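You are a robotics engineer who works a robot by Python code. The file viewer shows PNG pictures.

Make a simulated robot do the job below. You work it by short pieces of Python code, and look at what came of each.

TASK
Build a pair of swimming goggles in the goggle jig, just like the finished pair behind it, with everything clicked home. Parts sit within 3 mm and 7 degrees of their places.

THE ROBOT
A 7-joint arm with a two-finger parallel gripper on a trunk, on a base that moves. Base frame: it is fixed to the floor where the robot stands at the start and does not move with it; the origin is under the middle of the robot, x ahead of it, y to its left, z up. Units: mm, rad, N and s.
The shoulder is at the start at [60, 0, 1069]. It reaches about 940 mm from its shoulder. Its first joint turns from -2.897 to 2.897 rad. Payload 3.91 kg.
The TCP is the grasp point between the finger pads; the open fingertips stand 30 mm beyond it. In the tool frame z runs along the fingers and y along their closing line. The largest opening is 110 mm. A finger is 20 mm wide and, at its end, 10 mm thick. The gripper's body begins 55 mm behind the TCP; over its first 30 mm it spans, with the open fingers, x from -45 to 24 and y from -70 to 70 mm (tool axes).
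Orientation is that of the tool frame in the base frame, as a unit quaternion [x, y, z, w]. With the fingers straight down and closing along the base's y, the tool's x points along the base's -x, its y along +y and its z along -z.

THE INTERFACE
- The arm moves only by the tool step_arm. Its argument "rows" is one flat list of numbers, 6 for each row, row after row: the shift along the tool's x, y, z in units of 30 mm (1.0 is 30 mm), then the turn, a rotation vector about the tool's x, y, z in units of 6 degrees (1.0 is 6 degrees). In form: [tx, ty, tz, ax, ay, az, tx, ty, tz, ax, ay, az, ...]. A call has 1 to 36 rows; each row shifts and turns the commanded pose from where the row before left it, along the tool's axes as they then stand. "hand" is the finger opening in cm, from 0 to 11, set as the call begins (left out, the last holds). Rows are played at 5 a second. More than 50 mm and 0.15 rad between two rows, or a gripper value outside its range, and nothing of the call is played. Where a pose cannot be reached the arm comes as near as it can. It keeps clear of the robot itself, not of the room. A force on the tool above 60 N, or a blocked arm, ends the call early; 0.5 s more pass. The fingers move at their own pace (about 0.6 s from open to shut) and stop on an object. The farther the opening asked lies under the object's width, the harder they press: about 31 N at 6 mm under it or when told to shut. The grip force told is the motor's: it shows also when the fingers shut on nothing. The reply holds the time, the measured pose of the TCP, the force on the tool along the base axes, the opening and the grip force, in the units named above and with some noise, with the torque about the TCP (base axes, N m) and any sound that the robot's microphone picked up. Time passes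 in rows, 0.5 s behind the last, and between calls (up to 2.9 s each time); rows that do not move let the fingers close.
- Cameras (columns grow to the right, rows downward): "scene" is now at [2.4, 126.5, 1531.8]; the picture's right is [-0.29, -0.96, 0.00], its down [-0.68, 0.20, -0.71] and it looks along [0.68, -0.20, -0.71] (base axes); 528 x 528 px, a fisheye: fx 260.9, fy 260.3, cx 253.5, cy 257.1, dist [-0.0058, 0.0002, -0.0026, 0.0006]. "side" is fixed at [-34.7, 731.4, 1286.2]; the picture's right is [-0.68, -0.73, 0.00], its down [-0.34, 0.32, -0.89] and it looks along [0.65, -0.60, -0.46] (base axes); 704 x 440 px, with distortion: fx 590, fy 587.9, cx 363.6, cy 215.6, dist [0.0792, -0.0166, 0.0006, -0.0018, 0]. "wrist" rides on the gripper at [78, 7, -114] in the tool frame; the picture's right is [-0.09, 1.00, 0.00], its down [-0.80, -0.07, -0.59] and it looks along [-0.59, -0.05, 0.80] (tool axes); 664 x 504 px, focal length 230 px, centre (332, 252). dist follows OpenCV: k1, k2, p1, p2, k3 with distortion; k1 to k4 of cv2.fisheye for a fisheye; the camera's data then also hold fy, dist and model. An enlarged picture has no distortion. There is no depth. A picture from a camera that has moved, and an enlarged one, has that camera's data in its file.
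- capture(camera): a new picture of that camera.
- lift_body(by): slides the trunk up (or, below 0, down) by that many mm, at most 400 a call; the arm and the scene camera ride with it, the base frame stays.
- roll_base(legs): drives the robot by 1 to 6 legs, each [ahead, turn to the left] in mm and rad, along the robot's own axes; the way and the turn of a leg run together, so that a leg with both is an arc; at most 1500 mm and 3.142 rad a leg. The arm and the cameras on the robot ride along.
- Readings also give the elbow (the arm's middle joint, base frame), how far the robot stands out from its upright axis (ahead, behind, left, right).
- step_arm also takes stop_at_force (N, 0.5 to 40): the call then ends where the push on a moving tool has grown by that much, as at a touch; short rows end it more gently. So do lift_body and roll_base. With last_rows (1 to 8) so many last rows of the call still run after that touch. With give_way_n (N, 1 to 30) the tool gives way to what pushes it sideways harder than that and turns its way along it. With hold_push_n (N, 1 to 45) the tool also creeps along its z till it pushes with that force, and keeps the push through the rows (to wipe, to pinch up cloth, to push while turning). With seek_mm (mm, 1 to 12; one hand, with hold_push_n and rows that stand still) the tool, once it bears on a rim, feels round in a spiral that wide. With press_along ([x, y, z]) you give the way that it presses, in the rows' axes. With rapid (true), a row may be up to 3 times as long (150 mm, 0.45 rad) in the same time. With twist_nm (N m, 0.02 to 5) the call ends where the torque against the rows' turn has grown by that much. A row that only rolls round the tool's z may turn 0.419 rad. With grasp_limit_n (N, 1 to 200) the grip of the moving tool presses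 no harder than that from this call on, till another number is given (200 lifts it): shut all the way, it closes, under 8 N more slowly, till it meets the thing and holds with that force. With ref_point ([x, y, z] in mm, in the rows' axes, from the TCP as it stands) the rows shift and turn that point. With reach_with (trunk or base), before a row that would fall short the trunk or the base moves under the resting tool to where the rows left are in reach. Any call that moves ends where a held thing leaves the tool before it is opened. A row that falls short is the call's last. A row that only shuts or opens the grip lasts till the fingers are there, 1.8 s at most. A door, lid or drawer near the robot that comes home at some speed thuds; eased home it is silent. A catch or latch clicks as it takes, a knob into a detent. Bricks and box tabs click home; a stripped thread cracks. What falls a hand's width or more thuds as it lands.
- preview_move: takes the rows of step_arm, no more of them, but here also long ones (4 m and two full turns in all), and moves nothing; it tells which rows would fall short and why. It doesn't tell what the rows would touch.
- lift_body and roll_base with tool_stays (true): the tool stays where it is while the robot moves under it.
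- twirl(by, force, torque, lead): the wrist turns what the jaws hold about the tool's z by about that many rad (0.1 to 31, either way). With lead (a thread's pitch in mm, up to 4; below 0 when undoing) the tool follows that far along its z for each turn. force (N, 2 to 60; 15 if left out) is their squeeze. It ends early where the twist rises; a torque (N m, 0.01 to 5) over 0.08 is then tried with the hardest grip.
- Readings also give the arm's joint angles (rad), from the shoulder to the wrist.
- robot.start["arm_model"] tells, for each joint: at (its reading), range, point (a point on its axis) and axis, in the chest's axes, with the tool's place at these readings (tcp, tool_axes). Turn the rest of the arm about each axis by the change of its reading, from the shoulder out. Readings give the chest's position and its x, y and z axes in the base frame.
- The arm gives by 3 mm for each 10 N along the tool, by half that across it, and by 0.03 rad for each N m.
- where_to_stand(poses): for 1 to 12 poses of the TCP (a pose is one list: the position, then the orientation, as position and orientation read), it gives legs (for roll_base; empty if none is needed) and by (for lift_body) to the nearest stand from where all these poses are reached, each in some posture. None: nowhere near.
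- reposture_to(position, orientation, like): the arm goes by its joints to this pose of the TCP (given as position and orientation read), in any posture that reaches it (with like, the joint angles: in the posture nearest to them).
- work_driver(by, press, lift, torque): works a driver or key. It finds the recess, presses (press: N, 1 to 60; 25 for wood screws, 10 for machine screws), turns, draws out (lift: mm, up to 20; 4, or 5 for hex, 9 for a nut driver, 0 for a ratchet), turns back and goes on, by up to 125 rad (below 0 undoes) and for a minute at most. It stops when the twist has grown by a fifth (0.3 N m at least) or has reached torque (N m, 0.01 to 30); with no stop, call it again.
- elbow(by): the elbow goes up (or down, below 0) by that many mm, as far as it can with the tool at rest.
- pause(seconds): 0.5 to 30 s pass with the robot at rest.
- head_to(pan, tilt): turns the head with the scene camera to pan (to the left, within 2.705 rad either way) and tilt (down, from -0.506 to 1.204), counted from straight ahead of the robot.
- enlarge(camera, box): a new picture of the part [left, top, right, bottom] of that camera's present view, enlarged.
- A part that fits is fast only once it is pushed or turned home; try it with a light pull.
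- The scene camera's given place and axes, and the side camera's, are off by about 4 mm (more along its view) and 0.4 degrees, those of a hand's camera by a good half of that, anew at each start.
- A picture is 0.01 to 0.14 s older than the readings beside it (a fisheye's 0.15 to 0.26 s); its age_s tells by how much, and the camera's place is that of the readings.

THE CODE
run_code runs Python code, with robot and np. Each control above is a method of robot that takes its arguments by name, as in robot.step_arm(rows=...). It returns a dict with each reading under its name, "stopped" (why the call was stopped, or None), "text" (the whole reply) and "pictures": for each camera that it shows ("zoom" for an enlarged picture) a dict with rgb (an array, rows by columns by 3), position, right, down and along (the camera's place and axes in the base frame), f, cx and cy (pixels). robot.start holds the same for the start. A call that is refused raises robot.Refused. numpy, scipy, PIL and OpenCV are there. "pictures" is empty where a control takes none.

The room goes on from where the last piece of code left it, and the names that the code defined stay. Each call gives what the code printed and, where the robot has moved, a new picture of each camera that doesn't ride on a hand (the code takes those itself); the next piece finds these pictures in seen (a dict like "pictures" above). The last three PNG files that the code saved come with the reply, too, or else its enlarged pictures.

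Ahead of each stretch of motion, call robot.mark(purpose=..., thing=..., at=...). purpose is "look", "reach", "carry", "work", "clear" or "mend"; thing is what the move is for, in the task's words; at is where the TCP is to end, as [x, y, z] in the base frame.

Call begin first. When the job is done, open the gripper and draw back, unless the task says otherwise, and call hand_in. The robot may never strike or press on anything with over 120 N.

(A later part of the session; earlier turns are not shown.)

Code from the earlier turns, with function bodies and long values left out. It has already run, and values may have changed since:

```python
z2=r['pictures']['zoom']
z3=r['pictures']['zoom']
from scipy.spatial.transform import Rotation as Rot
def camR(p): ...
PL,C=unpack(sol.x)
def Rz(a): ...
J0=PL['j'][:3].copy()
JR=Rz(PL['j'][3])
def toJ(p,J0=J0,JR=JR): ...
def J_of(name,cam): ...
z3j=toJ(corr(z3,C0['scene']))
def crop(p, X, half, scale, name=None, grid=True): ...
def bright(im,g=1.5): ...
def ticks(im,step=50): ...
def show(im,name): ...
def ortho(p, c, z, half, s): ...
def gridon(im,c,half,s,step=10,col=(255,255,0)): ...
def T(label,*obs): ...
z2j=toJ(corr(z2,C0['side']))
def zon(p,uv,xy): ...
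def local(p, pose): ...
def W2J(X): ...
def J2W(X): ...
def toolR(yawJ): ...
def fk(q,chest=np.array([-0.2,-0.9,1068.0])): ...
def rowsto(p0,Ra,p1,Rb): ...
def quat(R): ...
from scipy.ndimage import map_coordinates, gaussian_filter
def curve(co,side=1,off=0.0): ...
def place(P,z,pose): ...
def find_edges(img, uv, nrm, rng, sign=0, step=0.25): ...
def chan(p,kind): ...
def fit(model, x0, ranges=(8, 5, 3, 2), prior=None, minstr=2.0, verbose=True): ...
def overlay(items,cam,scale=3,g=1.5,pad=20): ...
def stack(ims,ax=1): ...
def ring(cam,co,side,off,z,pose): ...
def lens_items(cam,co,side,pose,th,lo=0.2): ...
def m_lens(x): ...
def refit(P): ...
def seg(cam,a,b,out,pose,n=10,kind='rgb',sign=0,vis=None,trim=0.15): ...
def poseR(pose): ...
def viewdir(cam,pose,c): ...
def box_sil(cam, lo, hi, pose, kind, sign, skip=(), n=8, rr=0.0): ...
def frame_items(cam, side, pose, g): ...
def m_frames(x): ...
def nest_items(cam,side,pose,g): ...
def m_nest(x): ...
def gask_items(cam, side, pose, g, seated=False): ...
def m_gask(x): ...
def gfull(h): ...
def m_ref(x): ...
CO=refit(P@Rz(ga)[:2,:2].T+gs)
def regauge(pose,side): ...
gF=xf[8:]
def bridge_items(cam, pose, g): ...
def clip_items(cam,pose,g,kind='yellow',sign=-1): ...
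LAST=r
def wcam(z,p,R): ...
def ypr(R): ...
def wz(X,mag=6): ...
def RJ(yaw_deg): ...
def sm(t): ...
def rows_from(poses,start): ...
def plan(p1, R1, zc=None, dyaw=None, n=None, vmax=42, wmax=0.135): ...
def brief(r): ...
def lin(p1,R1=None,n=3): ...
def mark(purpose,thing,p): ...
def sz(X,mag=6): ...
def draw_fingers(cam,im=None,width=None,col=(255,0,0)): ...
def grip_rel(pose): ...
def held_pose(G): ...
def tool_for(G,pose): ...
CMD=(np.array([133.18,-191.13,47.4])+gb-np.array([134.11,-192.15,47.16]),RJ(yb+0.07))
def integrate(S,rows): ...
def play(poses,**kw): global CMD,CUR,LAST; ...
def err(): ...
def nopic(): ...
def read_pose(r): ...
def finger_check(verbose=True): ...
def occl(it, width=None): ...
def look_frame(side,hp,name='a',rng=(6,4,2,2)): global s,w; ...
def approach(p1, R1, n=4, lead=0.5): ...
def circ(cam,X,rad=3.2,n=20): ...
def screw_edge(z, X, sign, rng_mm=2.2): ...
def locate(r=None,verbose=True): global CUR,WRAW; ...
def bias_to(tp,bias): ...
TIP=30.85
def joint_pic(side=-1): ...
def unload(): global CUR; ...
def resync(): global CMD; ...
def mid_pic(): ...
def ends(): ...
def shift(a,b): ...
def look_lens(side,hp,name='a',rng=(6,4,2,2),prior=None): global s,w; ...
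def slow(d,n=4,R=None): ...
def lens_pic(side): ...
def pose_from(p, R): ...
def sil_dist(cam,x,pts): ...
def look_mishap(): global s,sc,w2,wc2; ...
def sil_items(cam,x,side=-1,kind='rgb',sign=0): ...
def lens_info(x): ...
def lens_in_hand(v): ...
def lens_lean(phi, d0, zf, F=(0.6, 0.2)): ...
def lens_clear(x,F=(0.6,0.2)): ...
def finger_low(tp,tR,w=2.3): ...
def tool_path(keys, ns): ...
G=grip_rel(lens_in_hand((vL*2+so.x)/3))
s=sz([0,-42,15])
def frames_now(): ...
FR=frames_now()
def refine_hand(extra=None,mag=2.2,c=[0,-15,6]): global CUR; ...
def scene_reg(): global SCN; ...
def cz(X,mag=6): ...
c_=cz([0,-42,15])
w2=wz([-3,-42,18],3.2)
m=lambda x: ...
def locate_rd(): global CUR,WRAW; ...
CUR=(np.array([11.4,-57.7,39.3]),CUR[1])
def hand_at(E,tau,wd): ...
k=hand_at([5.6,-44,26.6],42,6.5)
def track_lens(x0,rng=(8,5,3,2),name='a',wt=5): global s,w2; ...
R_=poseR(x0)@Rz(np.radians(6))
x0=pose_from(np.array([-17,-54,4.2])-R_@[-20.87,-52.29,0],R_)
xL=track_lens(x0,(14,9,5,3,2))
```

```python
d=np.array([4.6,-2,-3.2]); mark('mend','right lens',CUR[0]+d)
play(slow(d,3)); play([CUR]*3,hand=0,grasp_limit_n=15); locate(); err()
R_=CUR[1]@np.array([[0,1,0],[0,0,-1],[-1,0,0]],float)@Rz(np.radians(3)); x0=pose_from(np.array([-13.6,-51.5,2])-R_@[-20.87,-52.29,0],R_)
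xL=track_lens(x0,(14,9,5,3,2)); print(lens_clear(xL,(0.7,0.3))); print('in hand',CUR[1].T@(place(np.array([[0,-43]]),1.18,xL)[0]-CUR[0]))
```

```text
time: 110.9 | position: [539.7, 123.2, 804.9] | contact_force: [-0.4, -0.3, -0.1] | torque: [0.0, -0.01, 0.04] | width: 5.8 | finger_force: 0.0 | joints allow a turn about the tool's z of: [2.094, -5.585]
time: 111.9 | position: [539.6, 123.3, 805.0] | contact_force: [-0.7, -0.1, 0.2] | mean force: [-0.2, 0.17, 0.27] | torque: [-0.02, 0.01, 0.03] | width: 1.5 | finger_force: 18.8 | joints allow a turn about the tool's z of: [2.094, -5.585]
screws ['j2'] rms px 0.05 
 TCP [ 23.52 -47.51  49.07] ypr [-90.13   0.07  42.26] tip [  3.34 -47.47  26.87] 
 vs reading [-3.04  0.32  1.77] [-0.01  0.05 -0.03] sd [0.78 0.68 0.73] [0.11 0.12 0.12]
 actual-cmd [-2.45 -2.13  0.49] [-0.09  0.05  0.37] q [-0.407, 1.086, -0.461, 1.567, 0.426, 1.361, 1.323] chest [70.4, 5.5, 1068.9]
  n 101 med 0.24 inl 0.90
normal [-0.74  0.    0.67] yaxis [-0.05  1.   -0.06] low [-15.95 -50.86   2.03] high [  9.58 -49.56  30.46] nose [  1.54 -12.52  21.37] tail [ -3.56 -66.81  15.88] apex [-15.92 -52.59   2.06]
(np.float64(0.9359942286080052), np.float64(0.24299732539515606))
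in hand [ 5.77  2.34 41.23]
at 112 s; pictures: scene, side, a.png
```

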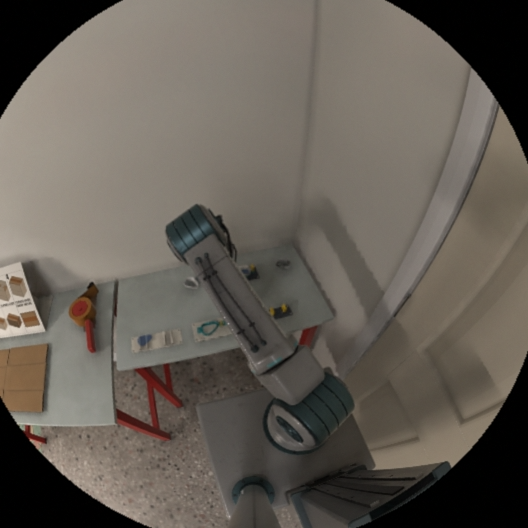

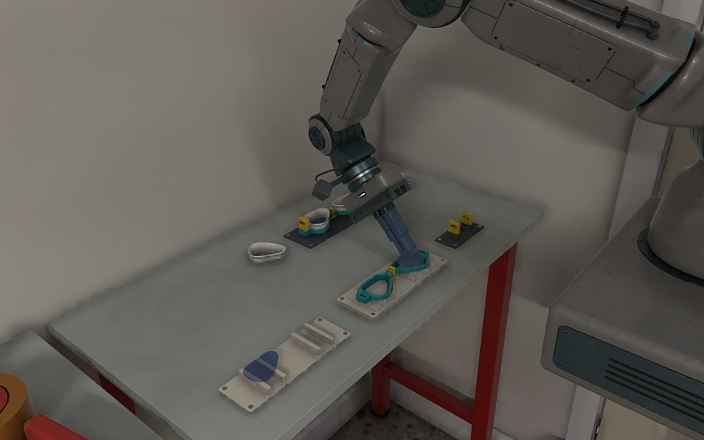

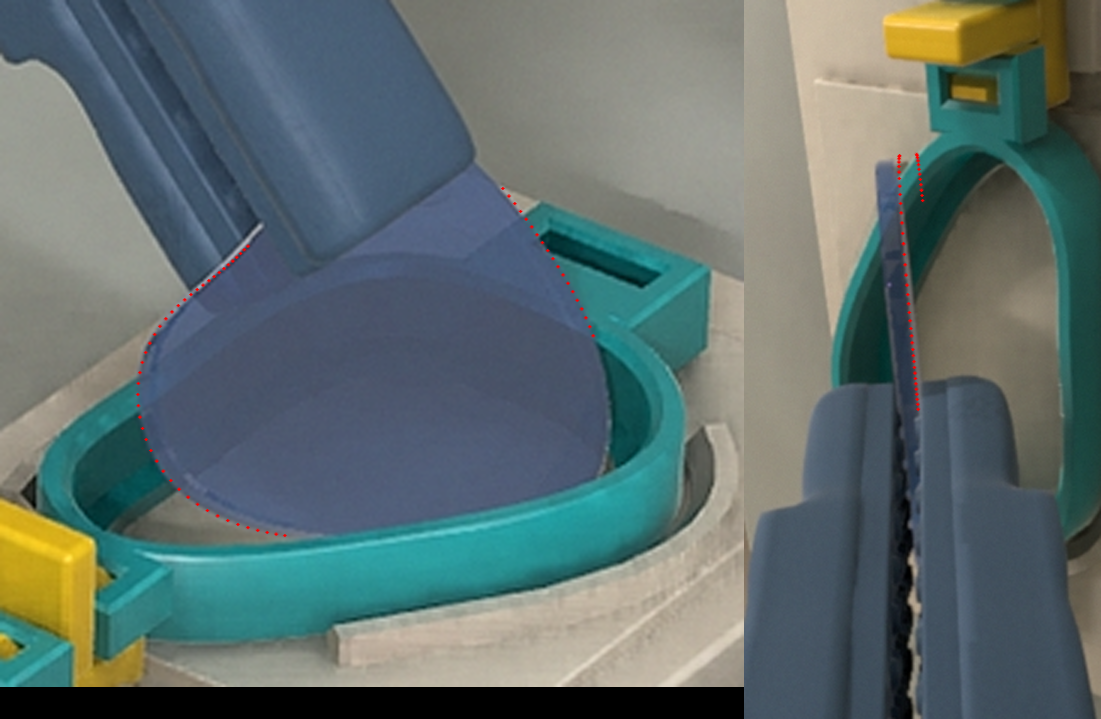

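```python
def joint_fit(v0,free_v=True,rng=(8,5,3,2),name='a'):
    global CUR,s
    locate_rd(); p,R=CUR; w3=wz([2,-25,10],2.6); chan(w3,'rgb'); chan(w3,'gray'); s=sz([0,-42,15]); f=s['rgb'].astype(float); s['_viol']=gaussian_filter(f[...,2]-f[...,1],0.8)
    def m(x):
        global CUR
        CUR=(p+x[:3],R); c_=wcam(w3,*CUR); m.cam=c_; xl_=lens_in_hand(x[3:6]); fr=np.r_[x[6],x[7],2.25,x[8]]; m.xl=xl_; m.fr=fr
        it=occl(sil_items(s,xl_,-1,'viol',-1)+sil_items(c_,xl_),4.5); it=[(a,X,b,c,mk&(X[:,2]>11.5),k,sg) for a,X,b,c,mk,k,sg in it]
        z0=np.zeros(4); pads=[seg(c_,[26.9,-88,1.9],[26.9,-10.6,1.9],[1,0,0],z0,20,'gray',0),seg(c_,[14,-10.6,1.9],[26.9,-10.6,1.9],[0,1,0],z0,8,'gray',0)]
        return it+occl(frame_items(c_,-1,fr,gF)+frame_items(s,-1,fr,gF),4.5)
    x0=np.r_[0,0,0,v0,FR[-1][[0,1,3]]]
    x=fit(m,x0,rng,prior=lambda x:np.r_[x[:3]*0.3,(x[3:6]-v0)*([0.1,0.1,2] if free_v else [20,20,500])]); it=m(x)
    print('hand corr',x[:3],'TCP',CUR[0],'v',x[3:5],np.degrees(x[5]),'frame',x[6:8],np.degrees(x[8])); lens_info(m.xl); print(lens_clear(m.xl,tuple(x[6:8]+[52*x[8],0])))
    show(stack([overlay(it,s,3,pad=15),overlay(it,m.cam,2.3,pad=15)]),name); return x[3:6],m.xl,m.fr
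vL,xL,fr=joint_fit(np.array([5.3,40.5,0.06]))
```

```text
TCP by reading [ 26.26 -47.23  47.3 ] cmd [ 25.97 -45.38  48.57]
  n 528 med 0.39 inl 0.69
hand corr [-3.45 -1.05 -3.29] TCP [ 22.81 -48.28  44.01] v [ 6.   36.95] 4.798673028014618 frame [-0.23  0.28] 0.4012395253500733
normal [-0.74  0.    0.67] yaxis [-0.05  1.   -0.06] low [-15.53 -51.5    1.79] high [ 10.14 -50.03  30.08] nose [  1.91 -13.04  20.94] tail [ -3.01 -67.36  15.62] apex [-15.49 -53.23   1.83]
(np.float64(0.4124519222442563), np.float64(-0.22110277163864733))
at 112 s; pictures: a.png
```

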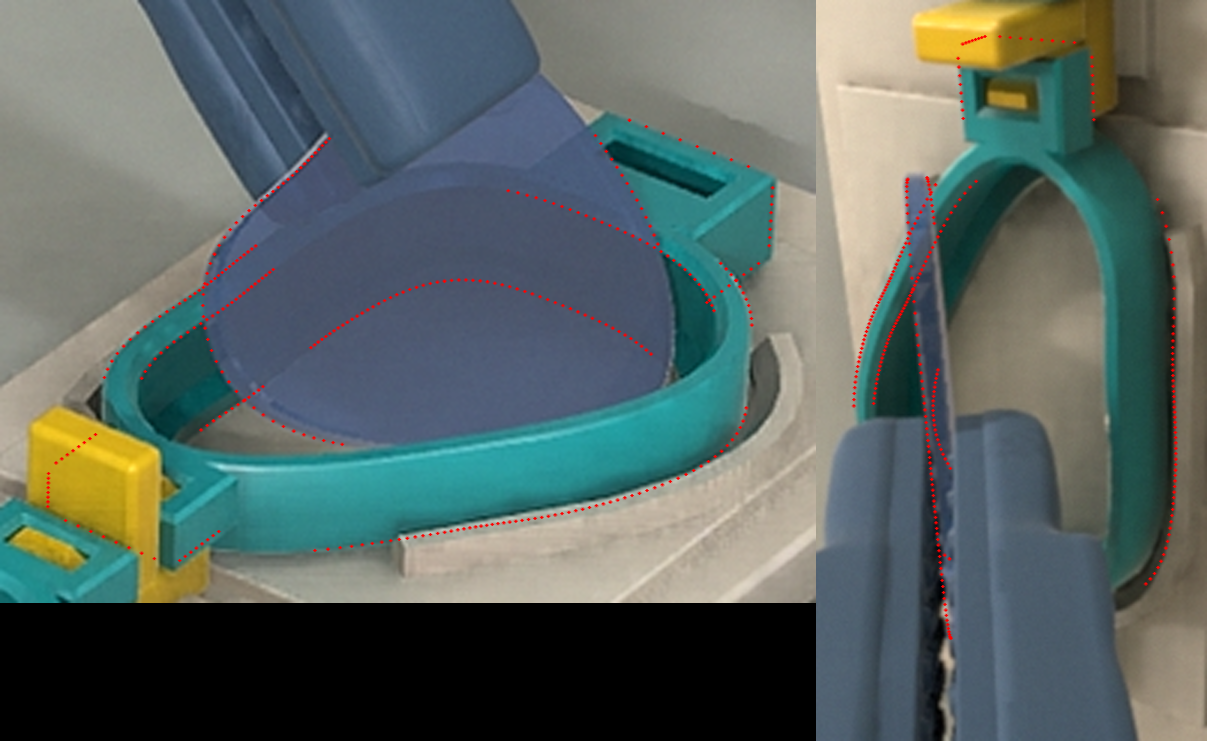

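```python
src_prior=6.0
def joint_fit(v0,free_v=True,rng=(8,5,3,2),name='a'):
    global CUR,s
    locate_rd(); p,R=CUR; p=(p+CMD[0]+[0.3,-0.5,-0.8])/2; CUR=(p,R); w3=wz([2,-25,10],2.6); chan(w3,'rgb'); chan(w3,'gray'); s=sz([0,-42,15]); f=s['rgb'].astype(float); s['_viol']=gaussian_filter(f[...,2]-f[...,1],0.8)
    def m(x):
        global CUR
        CUR=(p+x[:3],R); c_=wcam(w3,*CUR); m.cam=c_; xl_=lens_in_hand(x[3:6]); fr=np.r_[x[6],x[7],2.25,x[8]]; m.xl=xl_; m.fr=fr
        it=occl(sil_items(s,xl_,-1,'viol',-1)+sil_items(c_,xl_),4.5); it=[(a,X,b,c,mk&(X[:,2]>11.5),k,sg) for a,X,b,c,mk,k,sg in it]
        return it+occl(frame_items(c_,-1,fr,gF)+frame_items(s,-1,fr,gF),4.5)
    x0=np.r_[0,0,0,v0,FR[-1][[0,1,3]]]
    pr=lambda x:np.r_[np.tile(x[:3]*0.3,12),np.tile((x[3:6]-v0)*([0.02,0.02,0.5] if free_v else [1,1,30]),12)]
    x=fit(m,x0,rng,prior=pr); it=m(x)
    print('hand corr',x[:3],'TCP',CUR[0],'v',x[3:5],np.degrees(x[5]),'frame',x[6:8],np.degrees(x[8])); lens_info(m.xl); print(lens_clear(m.xl,tuple(x[6:8]+[52*x[8],0])))
    show(stack([overlay(it,s,3,pad=15),overlay(it,m.cam,2.3,pad=15)]),name); return x[3:6],m.xl,m.fr
FR[-1]=fr; vL,xL,fr=joint_fit(np.array([4.8,41.5,0.08]),name='b'); G=grip_rel(xL); Fxy=(fr[0]+52*fr[3],fr[1])
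k2=tool_for(G,lens_lean(56,3.8,6.0,Fxy))
path=tool_path([(CUR[0]+[1.5,0,4],CUR[1]),k2],[2,7])
cl=[max(lens_clear(pose_from(p+R@G[0],R@G[1]),Fxy)) for p,R in path]; print(np.round(cl,1),finger_low(*path[-1]),'body corner',min((k2[0]+k2[1]@[a,70,b])[2] for a in (-45,24) for b in (-55,-85)))
pv=robot.preview_move(rows=rows_from(path,CUR))['text']; print(pv)
if pv.startswith('every') and max(cl)<0.3:
    mark('mend','right lens',k2[0]); play(path); FR[-1]=fr; vL,xL,fr=joint_fit(vL,False)
```

```text
TCP by reading [ 26.26 -47.23  47.3 ] cmd [ 25.97 -45.38  48.57]
  n 585 med 0.39 inl 0.68
hand corr [-3.34 -1.77 -3.42] TCP [ 22.92 -48.33  44.12] v [ 6.03 37.13] 4.744581115822494 frame [-0.2   0.27] 0.3828678772158547
normal [-0.74  0.    0.67] yaxis [-0.05  1.   -0.06] low [-15.54 -51.49   1.76] high [ 10.13 -50.06  30.05] nose [  1.92 -13.06  20.94] tail [ -3.03 -67.38  15.58] apex [-15.51 -53.22   1.8 ]
(np.float64(0.4198477107122941), np.float64(-0.20057382705994176))
[-0.8 -1.8 -1.8 -1.6 -1.5 -1.4 -1.2 -1.2 -1.1] [ 10.22 -59.23  11.92] body corner 9.599539569314576
every row is in reach
time: 114.0 | position: [545.7, 120.4, 799.8] | contact_force: [-0.3, 1.1, -0.4] | torque: [-0.03, 0.05, 0.0] | width: 1.5 | finger_force: 18.3 | joints allow a turn about the tool's z of: [2.094, -5.411]
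TCP by reading [ 31.9  -50.95  42.1 ] cmd [ 33.06 -48.86  43.55]
  n 670 med 0.27 inl 0.76
hand corr [ 0.22 -0.12  0.37] TCP [ 32.85 -50.27  42.8 ] v [ 4.8  42.15] 4.90901691794639 frame [-0.09  0.28] 0.16515797753843298
normal [-0.57  0.    0.82] yaxis [-0.  1. -0.] low [-18.67 -51.32   7.51] high [ 13.11 -46.34  29.28] nose [  4.4  -13.33  23.25] tail [ -0.71 -67.07  19.85] apex [-18.67 -51.32   7.51]
(np.float64(-0.5517381575732404), np.float64(-2.518312561295266))
at 114 s; pictures: scene, side, b.png, a.png
```

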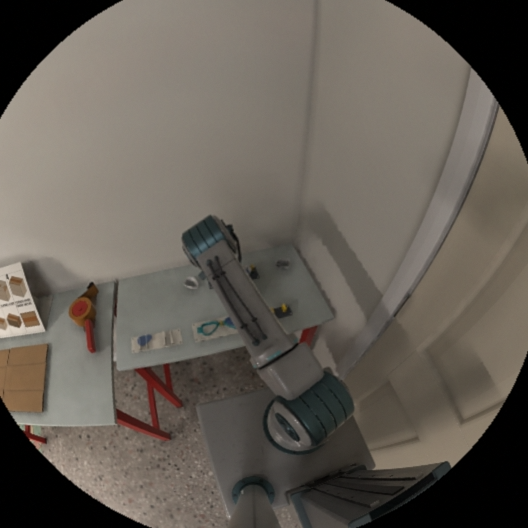

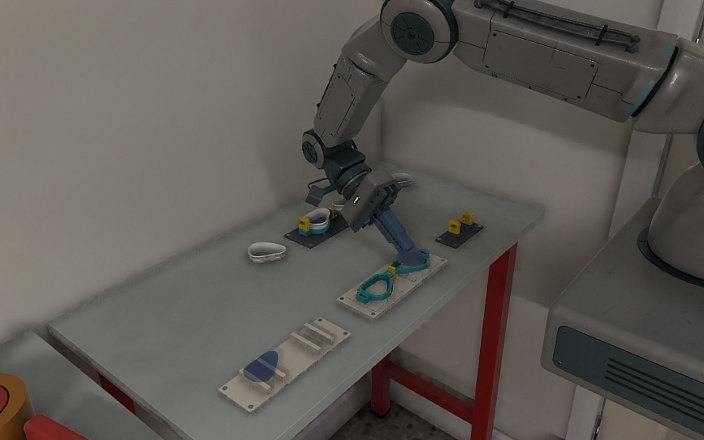

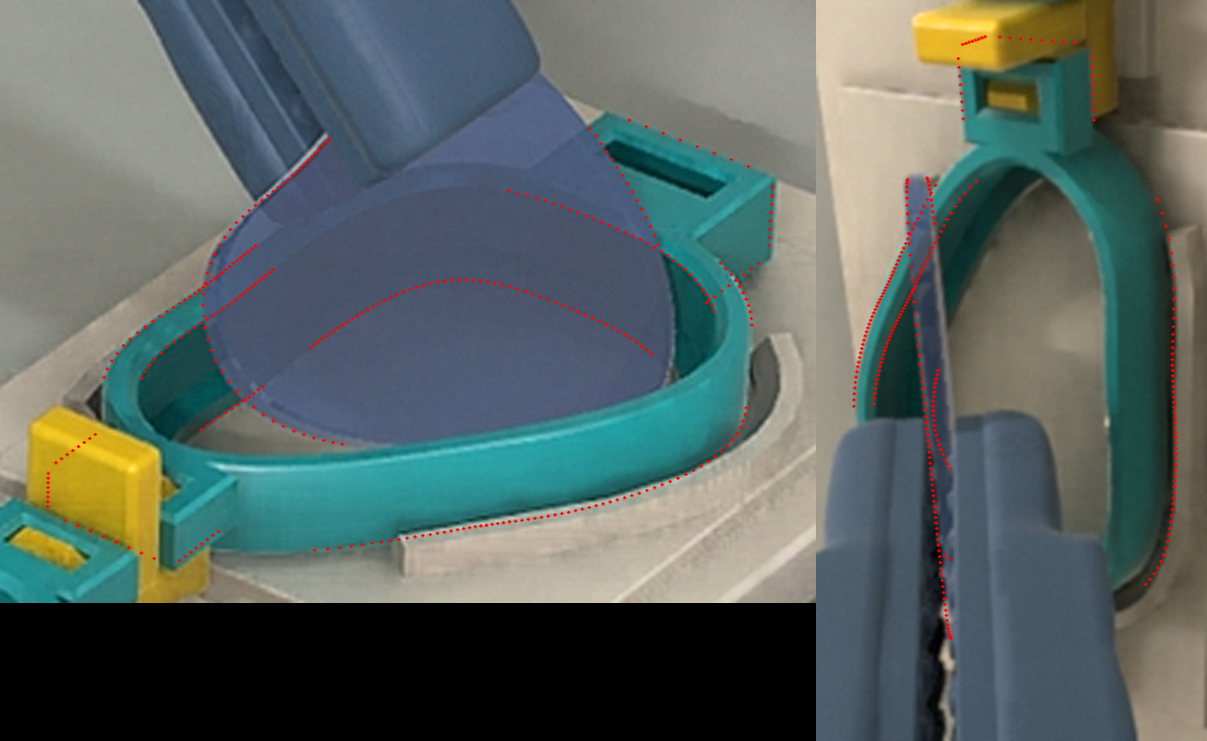

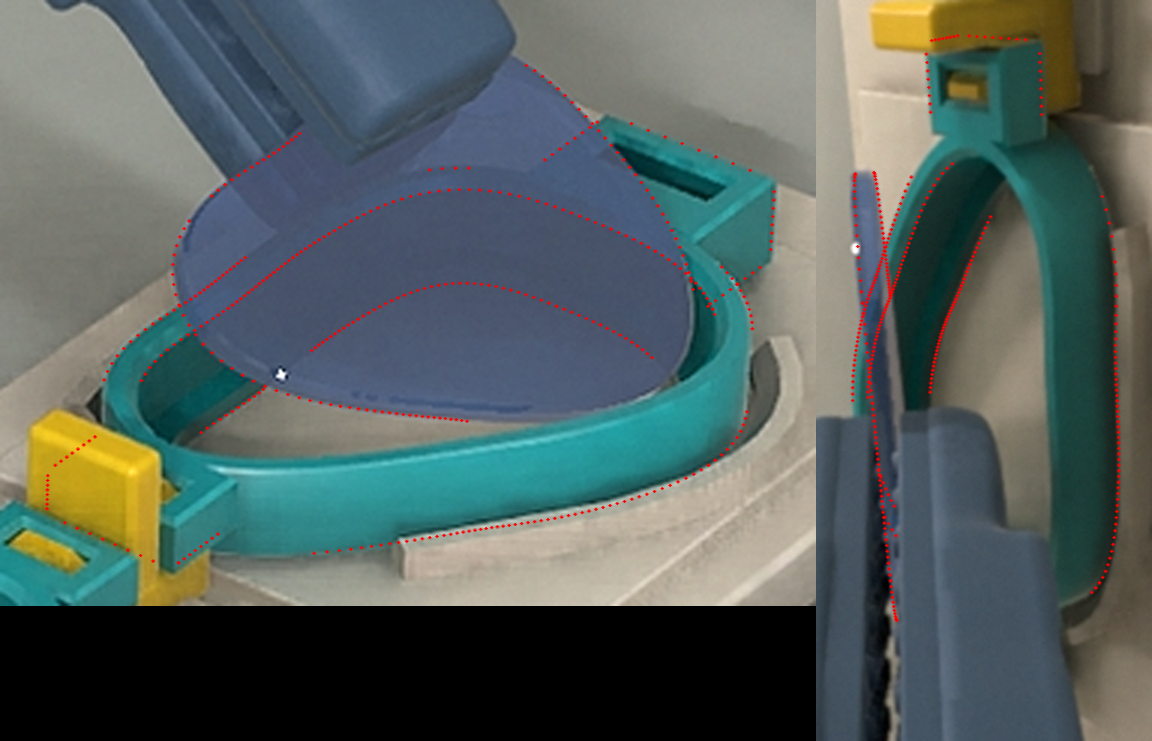

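```python
vL,xl,fr=joint_fit(vL,False)
show(bright(crop(sz([10,-42,20],4),[10,-42,20],(130,90),4)['rgb']),'b')
show(bright(WRAW['rgb']),'c')
print(LAST['text'])
```

```text
TCP by reading [ 31.9  -50.95  42.1 ] cmd [ 33.06 -48.86  43.55]
  n 682 med 0.26 inl 0.80
hand corr [ 0.26 -0.11  0.42] TCP [ 32.9  -50.26  42.84] v [ 4.77 42.18] 4.972672380490464 frame [-0.12  0.27] 0.20923268982490573
normal [-0.57  0.    0.82] yaxis [-0.  1. -0.] low [-18.65 -51.36   7.53] high [ 13.12 -46.34  29.3 ] nose [  4.38 -13.33  23.25] tail [ -0.68 -67.08  19.88] apex [-18.65 -51.36   7.53]
(np.float64(-0.5693584606184326), np.float64(-2.5433107814514475))
time: 114.0
position: [545.7, 120.4, 799.8]
orientation: [0.597, 0.653, -0.327, -0.334]
contact_force: [-0.3, 1.1, -0.4]
torque: [-0.03, 0.05, 0.0]
width: 1.5
finger_force: 18.3
joint angles: [-0.311, 1.222, -0.415, 1.363, 0.428, 1.648, 1.354]
elbow: [469.4, 158.5, 1167.6]
joints allow a turn about the tool's z of: [2.094, -5.411]
trunk travel left (down, up): [-514.0, 96.0]
robot x, y, heading: [68.8, 5.0, 0.137]
stands out: [715.0, 259.0, 258.0, 258.0]
chest position: [70.6, 5.5, 1068.8]
chest axes: [[0.9906, 0.1371, -0.0002], [-0.1371, 0.9906, -0.0002], [0.0002, 0.0002, 1.0]]
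head pan, tilt: [-0.29, 0.782]
at 114 s; pictures: a.png, b.png, c.png
```

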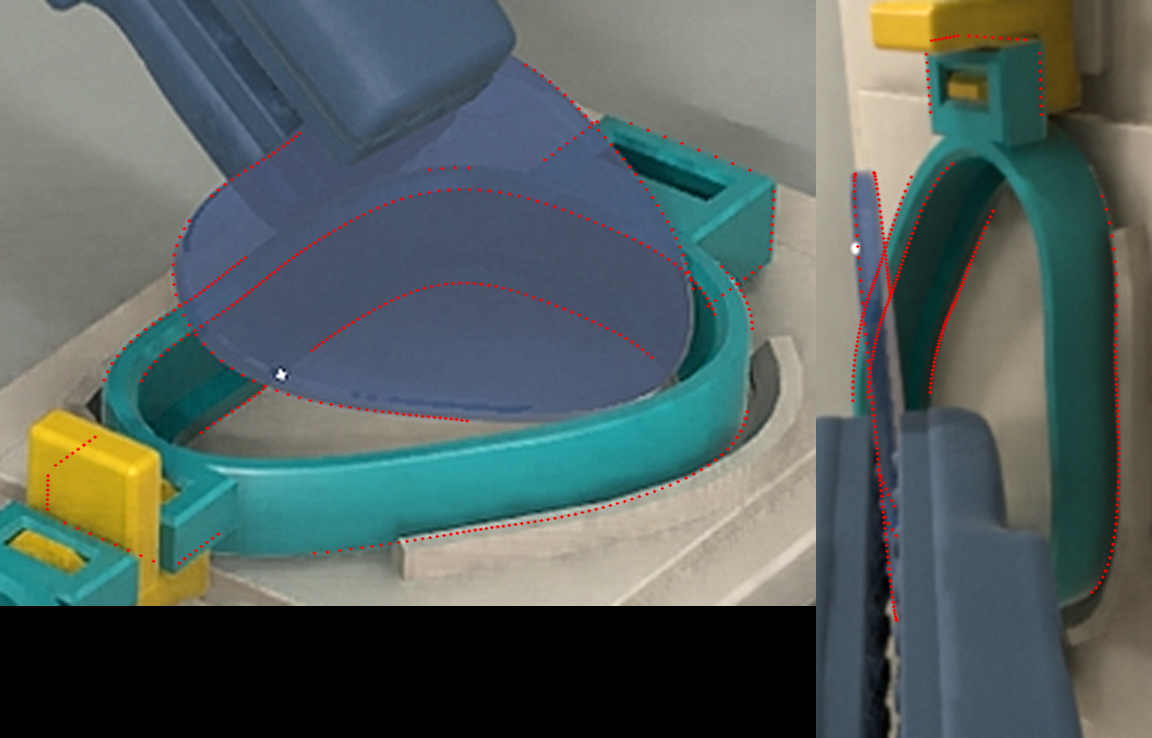

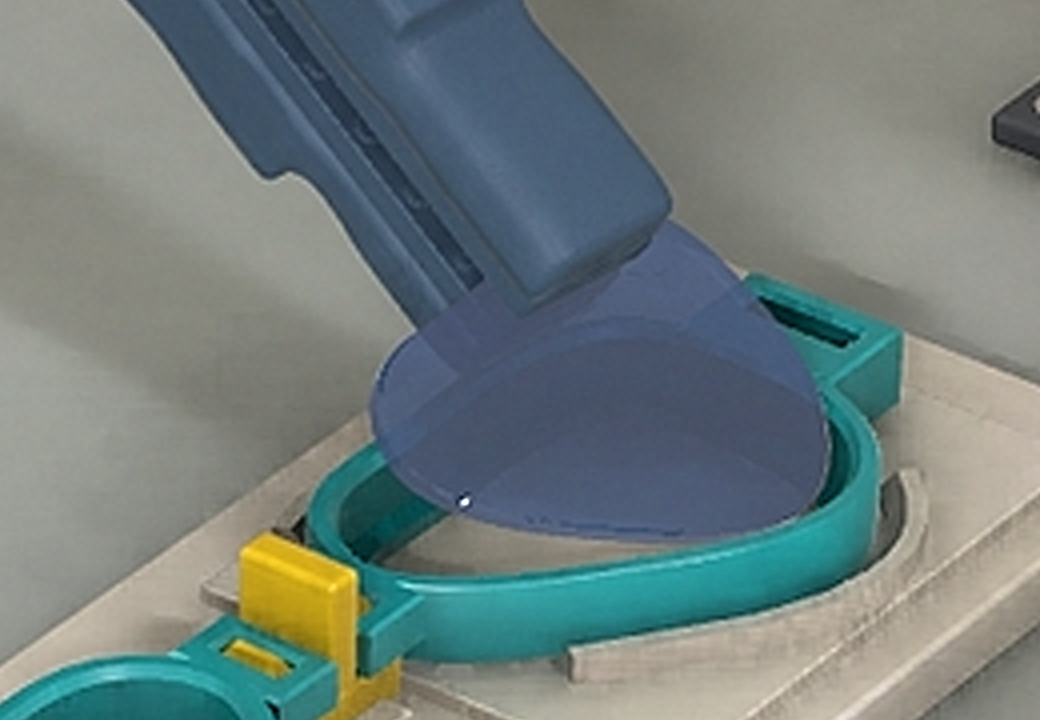

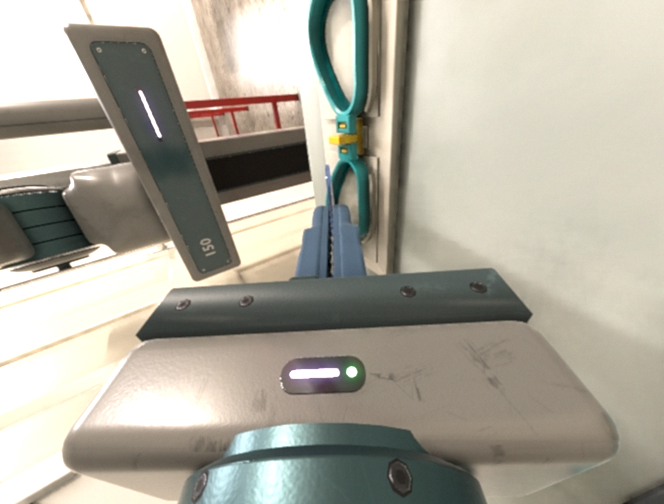

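```python
d=np.array([-0.6,-0.5,-2.2])
mark('mend','right lens',CUR[0]+d)
r=play(slow(d,3))
vL,xl,fr=joint_fit(vL,False)
def rim_clear(tp,tR,w,side=-1):
    # least distance of the rim's top from either finger
    Q=np.vstack([place(curve(CO,side,o)[0],11,np.zeros(4)) for o in (0.9,2,3.4)]); a=(Q-tp)@tR; out=[]
    for sg in (1,-1):
        lo=np.array([-10,min(sg*w/2,sg*(w/2+10.3)),-20]); hi=np.array([10,max(sg*w/2,sg*(w/2+10.3)),TIP])
        e=np.maximum(lo-a,a-hi); dd=np.where(e.max(1)>0,np.linalg.norm(np.maximum(e,0),axis=1),e.max(1)); out.append(round(dd.min(),2))
    return out
for w_ in (2.3,6,9,12): print(w_,rim_clear(*CUR,w_))
nopic()
```

```text
time: 114.9 | position: [545.9, 121.0, 798.5] | contact_force: [-1.0, 0.1, -0.8] | torque: [0.04, 0.01, 0.05] | width: 1.5 | finger_force: 18.4 | joints allow a turn about the tool's z of: [2.094, -5.411]
TCP by reading [ 32.18 -50.38  40.8 ] cmd [ 32.46 -49.36  41.35]
  n 628 med 0.26 inl 0.78
hand corr [ 0.3  -0.4   0.42] TCP [ 32.77 -50.52  41.1 ] v [ 4.55 42.28] 4.933606606244241 frame [-0.12  0.26] 0.21069499101740363
normal [-0.57  0.    0.82] yaxis [-0.  1. -0.] low [-18.79 -51.83   5.59] high [ 12.93 -46.83  27.45] nose [  4.23 -13.81  21.37] tail [ -0.86 -67.56  17.99] apex [-18.79 -51.83   5.59]
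(np.float64(-0.24468370795669964), np.float64(-0.6061500855914268))
2.3 [np.float64(4.64), np.float64(16.88)]
6 [np.float64(2.82), np.float64(18.25)]
9 [np.float64(1.32), np.float64(19.32)]
12 [np.float64(-0.07), np.float64(20.38)]
at 115 s; pictures: scene, side, a.png
```

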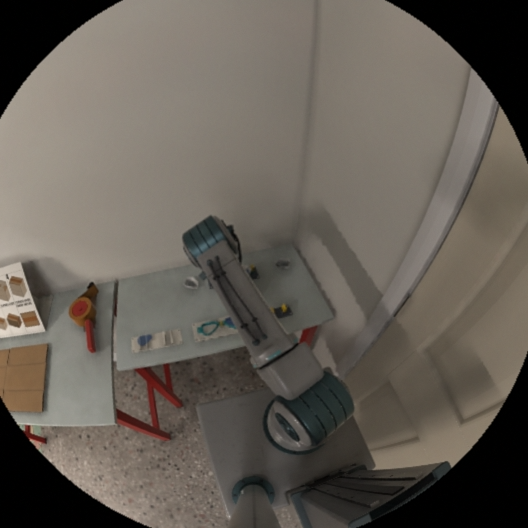

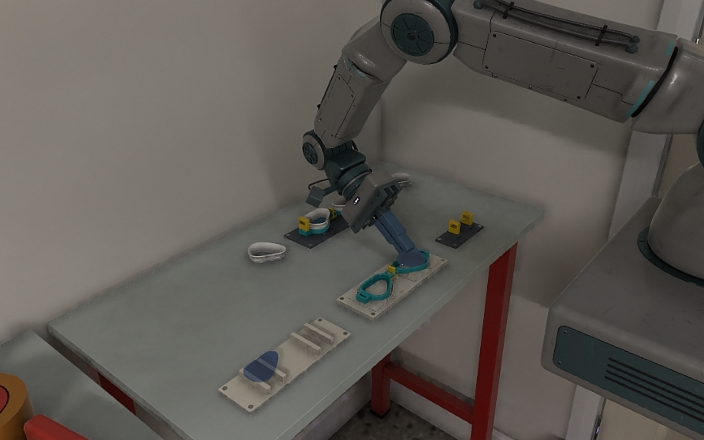

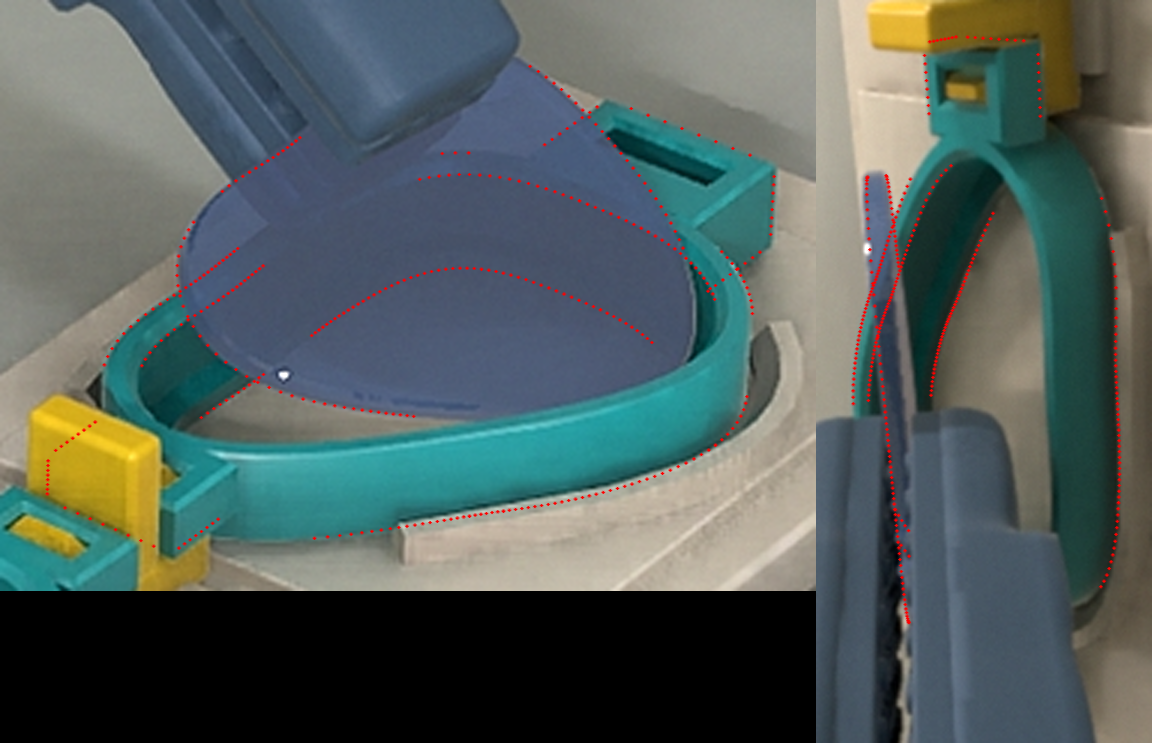

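```python
def ladder_path(C0,C1,d0,d1,R1,wd,n):
    Ra=CUR[1]; rv=Rot.from_matrix(R1@Ra.T).as_rotvec(); out=[]
    for i in range(1,n+1):
        f=sm(i/n); R=Rot.from_rotvec(rv*f).as_matrix()@Ra; out.append((C0+(C1-C0)*f-R@[0,wd/2,TIP-(d0+(d1-d0)*f)],R))
    return out
wd=7.8; C0=CUR[0]+CUR[1]@[0,wd/2,TIP-6.5]; print(C0)
R1=hand_at([0,0,0],25,wd)[1]
ps=ladder_path(C0,np.array([14.8,-47.5,24.3]),6.5,5.5,R1,wd,8)
for p_,R_ in ps: print(p_,rim_clear(p_,R_,wd))
mark('mend','right lens',ps[-1][0])
r=play([CUR]+ps,hand=0.7)
locate()
show(bright(crop(sz([5,-42,18],5),[5,-42,18],(130,90),4)['rgb']),'b')
show(bright(wz([2,-42,15],3.0)['rgb']),'c')
```

```text
[ 15.01 -48.5   24.12]
[ 32.41 -50.39  41.54] [np.float64(1.82), np.float64(18.76)]
[ 31.41 -50.05  42.66] [np.float64(1.51), np.float64(18.41)]
[ 29.87 -49.56  44.15] [np.float64(1.19), np.float64(17.93)]
[ 27.95 -49.01  45.69] [np.float64(1.72), np.float64(17.41)]
[ 25.87 -48.45  47.05] [np.float64(2.44), np.float64(16.92)]
[ 23.95 -47.97  48.08] [np.float64(3.2), np.float64(16.51)]
[ 22.53 -47.63  48.71] [np.float64(3.8), np.float64(16.24)]
[ 21.98 -47.5   48.92] [np.float64(4.03), np.float64(16.14)]
time: 117.4 | position: [535.5, 121.9, 806.0] | contact_force: [-0.6, 0.1, -0.6] | torque: [-0.03, -0.01, 0.03] | width: 7.1 | finger_force: 0.3 | joints allow a turn about the tool's z of: [2.269, -5.585]
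screws [] rms px 0.00 
 TCP [ 22.31 -48.66  48.3 ] ypr [-90.01  -0.    25.3 ] tip [  9.49 -48.66  21.18] 
 vs reading [0. 0. 0.] [0. 0. 0.] sd [0.8 0.8 0.8] [0.11 0.11 0.11]
Traceback (most recent call last):
  File "code98", line 13, in <module>
    show(bright(crop(sz([5,-42,18],5),[5,-42,18],(130,90),4)['rgb']),'b')
                     ~~^^^^^^^^^^^^^^
  File "code32", line 2, in sz
    def sz(X,mag=6): return zJ('side',X,mag)
                            ~~^^^^^^^^^^^^^^
  File "code11", line 18, in zJ
    raw=corr(RAW[cam],C0[cam]); z=zat(cam,J0+JR@np.array(Xj,float),mag,raw=raw); q=toJ(corr(z,C0[cam]))
                      ~~^^^^^
IndexError: only integers, slices (`:`), ellipsis (`...`), numpy.newaxis (`None`) and integer or boolean arrays are valid indices
at 117 s; pictures: scene, side, 887_zoom.png, 888_zoom.png, 889_zoom.png
```

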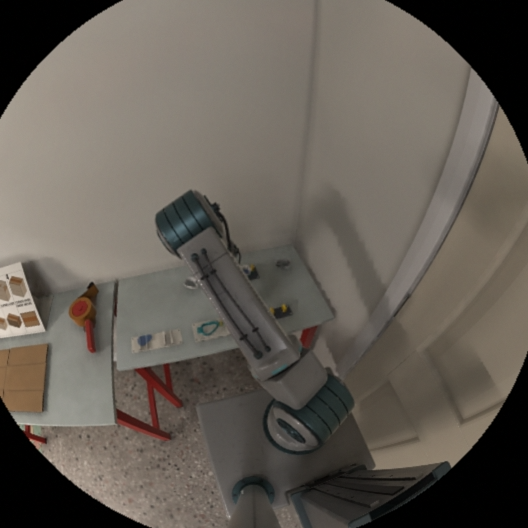

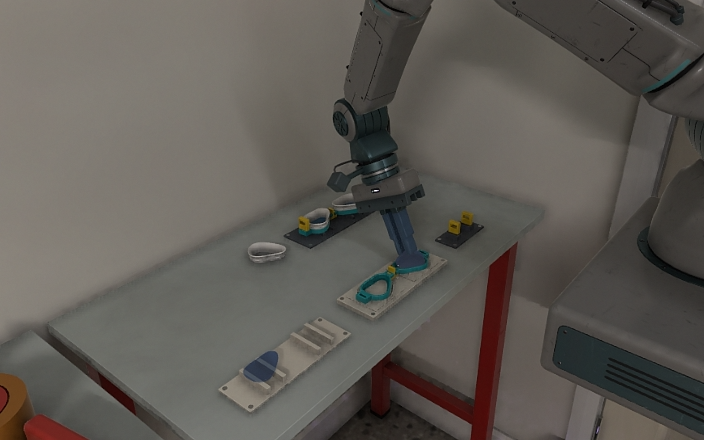

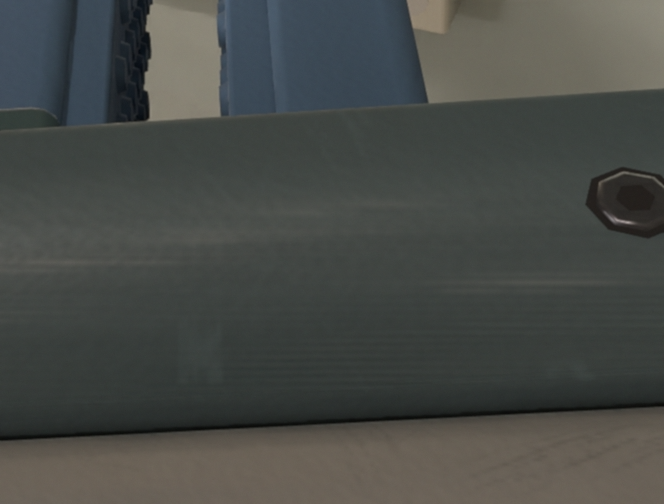

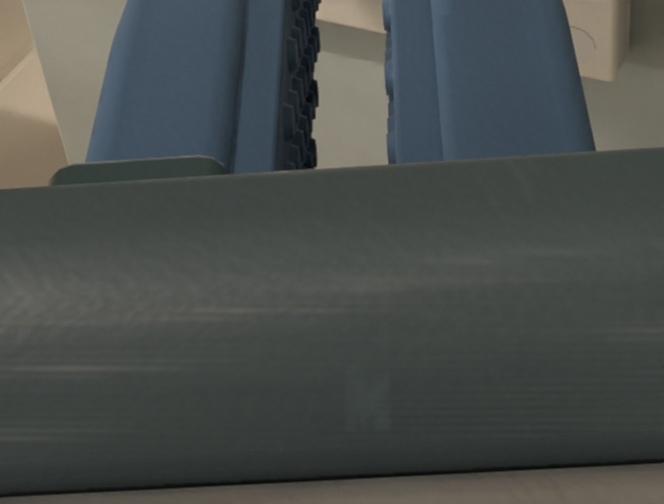

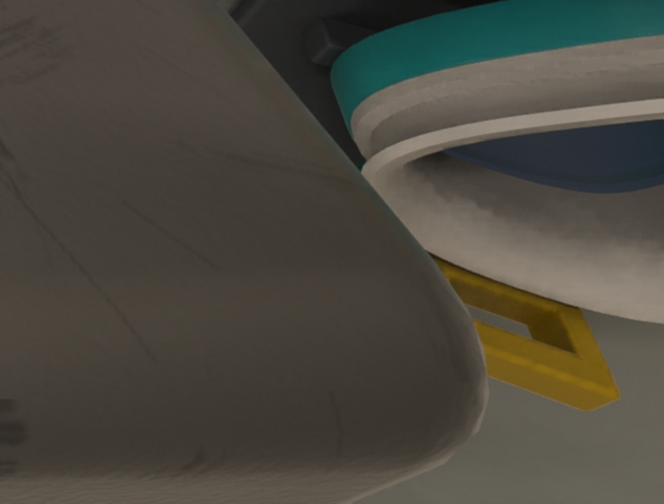

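```python
import linecache
print(type(C),C)
def recover(qJ,rawpic):
    pos=JR@qJ['position']+J0; R2=JR@camR(qJ); R=camR(rawpic)
    return np.r_[R.T@(pos-rawpic['position']),Rot.from_matrix(R.T@R2).as_rotvec()]
np.set_printoptions(precision=5,suppress=True)
try: print('side',recover(z2j,z2))
except Exception as e: print(e)
try: print('scene',recover(z3j,z3))
except Exception as e: print(e)
print(C)
np.set_printoptions(precision=2,suppress=True)
```

```text
<class 'dict'> {'side': array([-2.66,  0.12, -4.58, -0.  ,  0.  ,  0.  ]), 'scene': array([ 0.76,  1.64, -0.74, -0.  ,  0.  , -0.  ]), 'wrist': array([-0.95,  0.38,  0.46, -0.  ,  0.  , -0.  ])}
side [-2.65638  0.12015 -4.58058 -0.00452  0.00004  0.00112]
scene [ 0.7636   1.64046 -0.73977 -0.00299  0.00263 -0.00054]
{'side': array([-2.65638,  0.12015, -4.58058, -0.00452,  0.00004,  0.00112]), 'scene': array([ 0.7636 ,  1.64046, -0.73977, -0.00299,  0.00263, -0.00054]), 'wrist': array([-0.94582,  0.38279,  0.45946, -0.003  ,  0.00153, -0.00141])}
at 117 s; pictures: none, as the robot has not moved
```

```python
C0={k:v.copy() for k,v in C.items()}
import copy
BACKUP={k:copy.deepcopy(globals()[k]) for k in ['C0','CEN','CO','FB','HE_R','HE_p','J0','JR','OFF','PART','R0','SJ','TH','TIP','hG','gC','gF','gB']}
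locate_rd()
show(bright(crop(sz([5,-42,18],5),[5,-42,18],(130,90),4)['rgb']),'b')
show(bright(wz([2,-42,15],3.0)['rgb']),'c')
xl=track_lens(lens_lean(58.5,2.3,4,(0,0.3)))
```

```text
TCP by reading [ 22.01 -48.06  48.3 ] cmd [ 21.7  -46.38  49.23]
  n 131 med 0.18 inl 0.87
normal [-0.54  0.08  0.84] yaxis [-0.02  0.99 -0.1 ] low [-18.6  -48.89   4.97] high [ 13.07 -54.23  25.66] nose [  4.84 -12.42  16.64] tail [ -3.8  -66.53  16.  ] apex [-18.81 -52.3    5.14]
at 117 s; pictures: b.png, c.png, a.png
```

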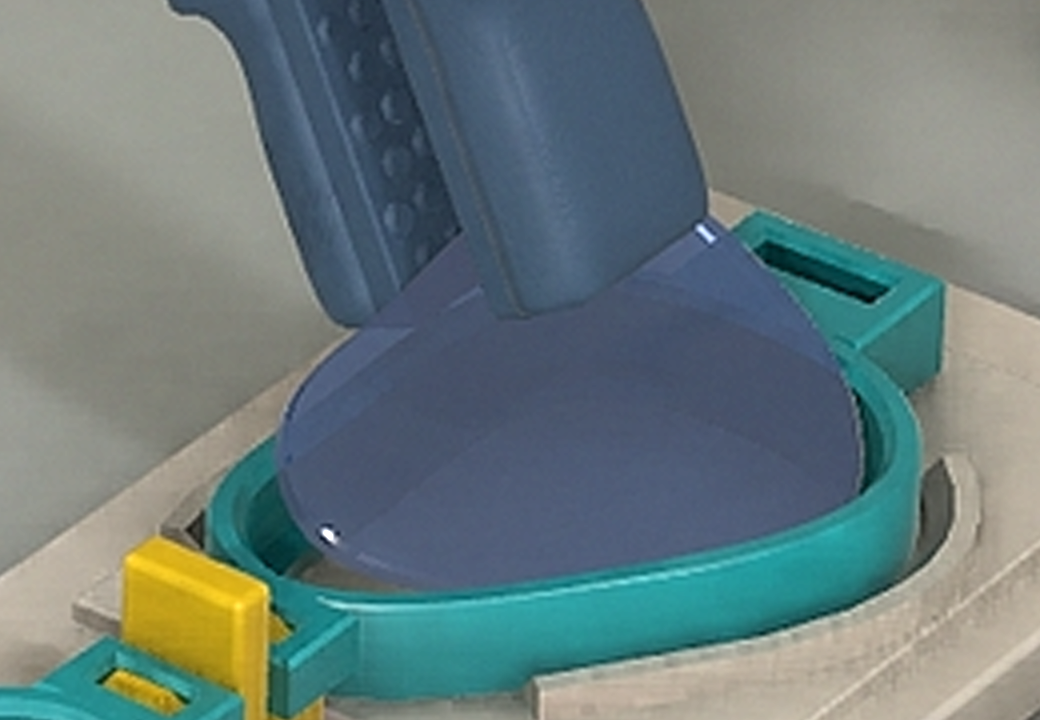

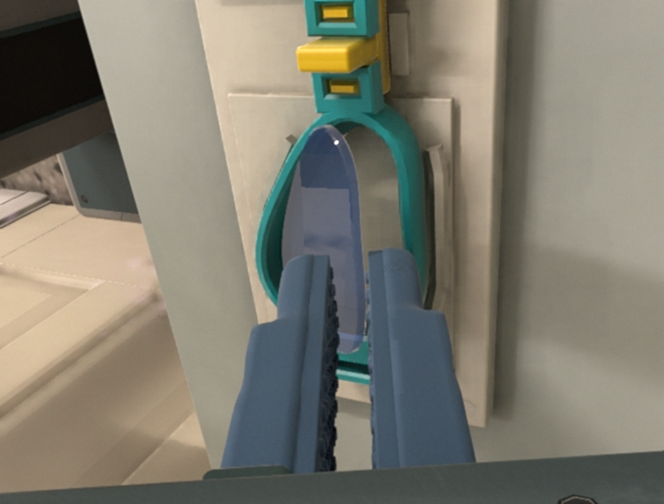

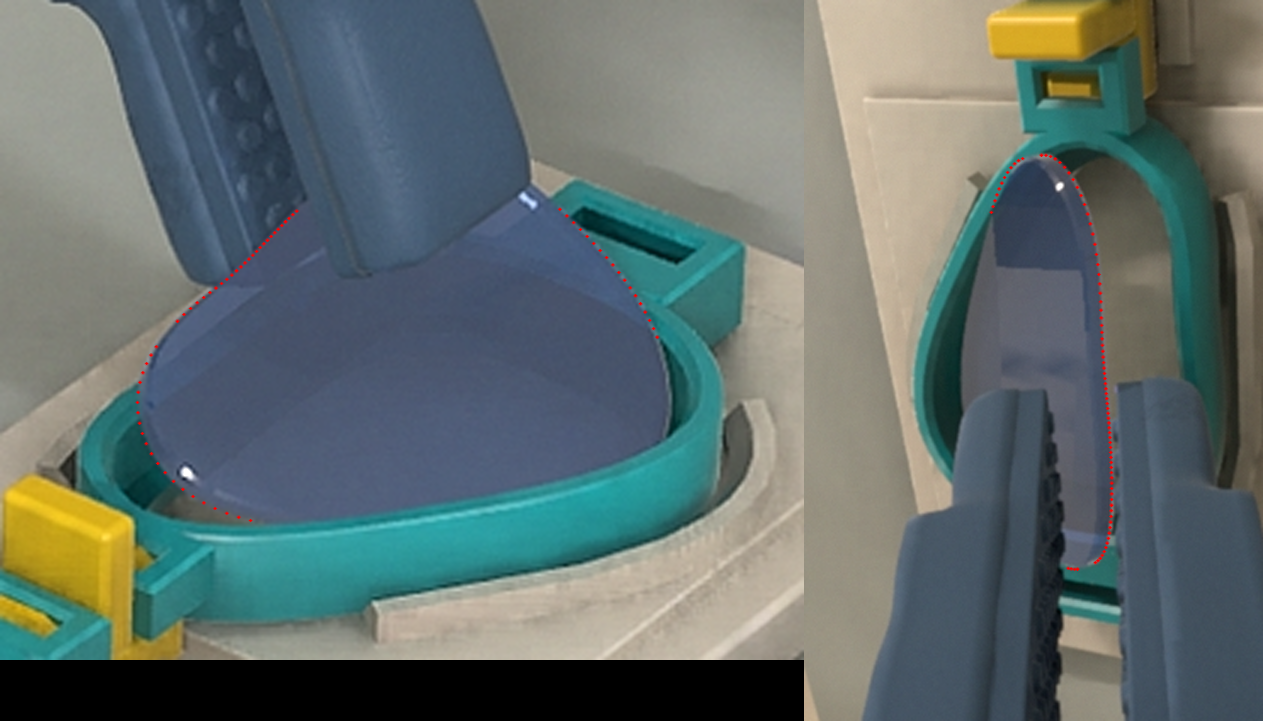

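```python
CUR=((CUR[0]+CMD[0]+[0.3,-0.5,-0.8])/2+[0.3,-0.3,0.2],CUR[1])
k1=(CUR[0]+[0,-2.2,0],CUR[1]); k2=hand_at([15.9,CUR[0][1]-2.6,15.4],8,14.8)
ps=tool_path([k1,k2],[2,6])
for p_,R_ in ps: print(p_,rim_clear(p_,R_,14.8))
mark('mend','right lens',ps[-1][0])
r=play(ps,hand=1.4)
locate()
show(bright(crop(sz([5,-42,18],5),[5,-42,18],(130,90),4)['rgb']),'b')
show(bright(wz([2,-42,15],3.0)['rgb']),'c')
xl=track_lens(lens_lean(65,2.0,4,(0,0.3)))
```

```text
[ 22.3  -48.87  48.57] [np.float64(3.64), np.float64(16.34)]
[ 22.3  -49.97  48.57] [np.float64(3.64), np.float64(15.68)]
[ 21.63 -50.    48.54] [np.float64(3.67), np.float64(15.28)]
[ 19.94 -50.07  48.4 ] [np.float64(3.71), np.float64(14.31)]
[ 17.68 -50.17  48.1 ] [np.float64(3.73), np.float64(13.08)]
[ 15.38 -50.26  47.64] [np.float64(3.7), np.float64(11.92)]
[ 13.59 -50.34  47.19] [np.float64(3.66), np.float64(11.09)]
[ 12.87 -50.37  46.98] [np.float64(3.64), np.float64(10.53)]
time: 119.5 | position: [525.8, 118.3, 805.5] | contact_force: [0.7, 0.5, -0.9] | torque: [0.0, -0.02, 0.01] | width: 13.9 | finger_force: 0.1 | joints allow a turn about the tool's z of: [2.269, -5.585]
screws [] rms px 0.00 
 TCP [ 12.2  -50.89  47.8 ] ypr [-90.02  -0.1    8.14] tip [  7.96 -50.94  18.11] 
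 vs reading [0. 0. 0.] [0. 0. 0.] sd [0.8 0.8 0.8] [0.11 0.11 0.11]
  n 132 med 0.27 inl 0.78
normal [-0.1   0.05  0.99] yaxis [ 0.    1.   -0.05] low [-19.8  -42.05  12.15] high [ 13.95 -60.43  16.51] nose [  5.93 -13.44  13.49] tail [ -0.56 -67.11  15.32] apex [-22.12 -51.33  12.34]
at 119 s; pictures: scene, side, b.png, c.png, a.png
```

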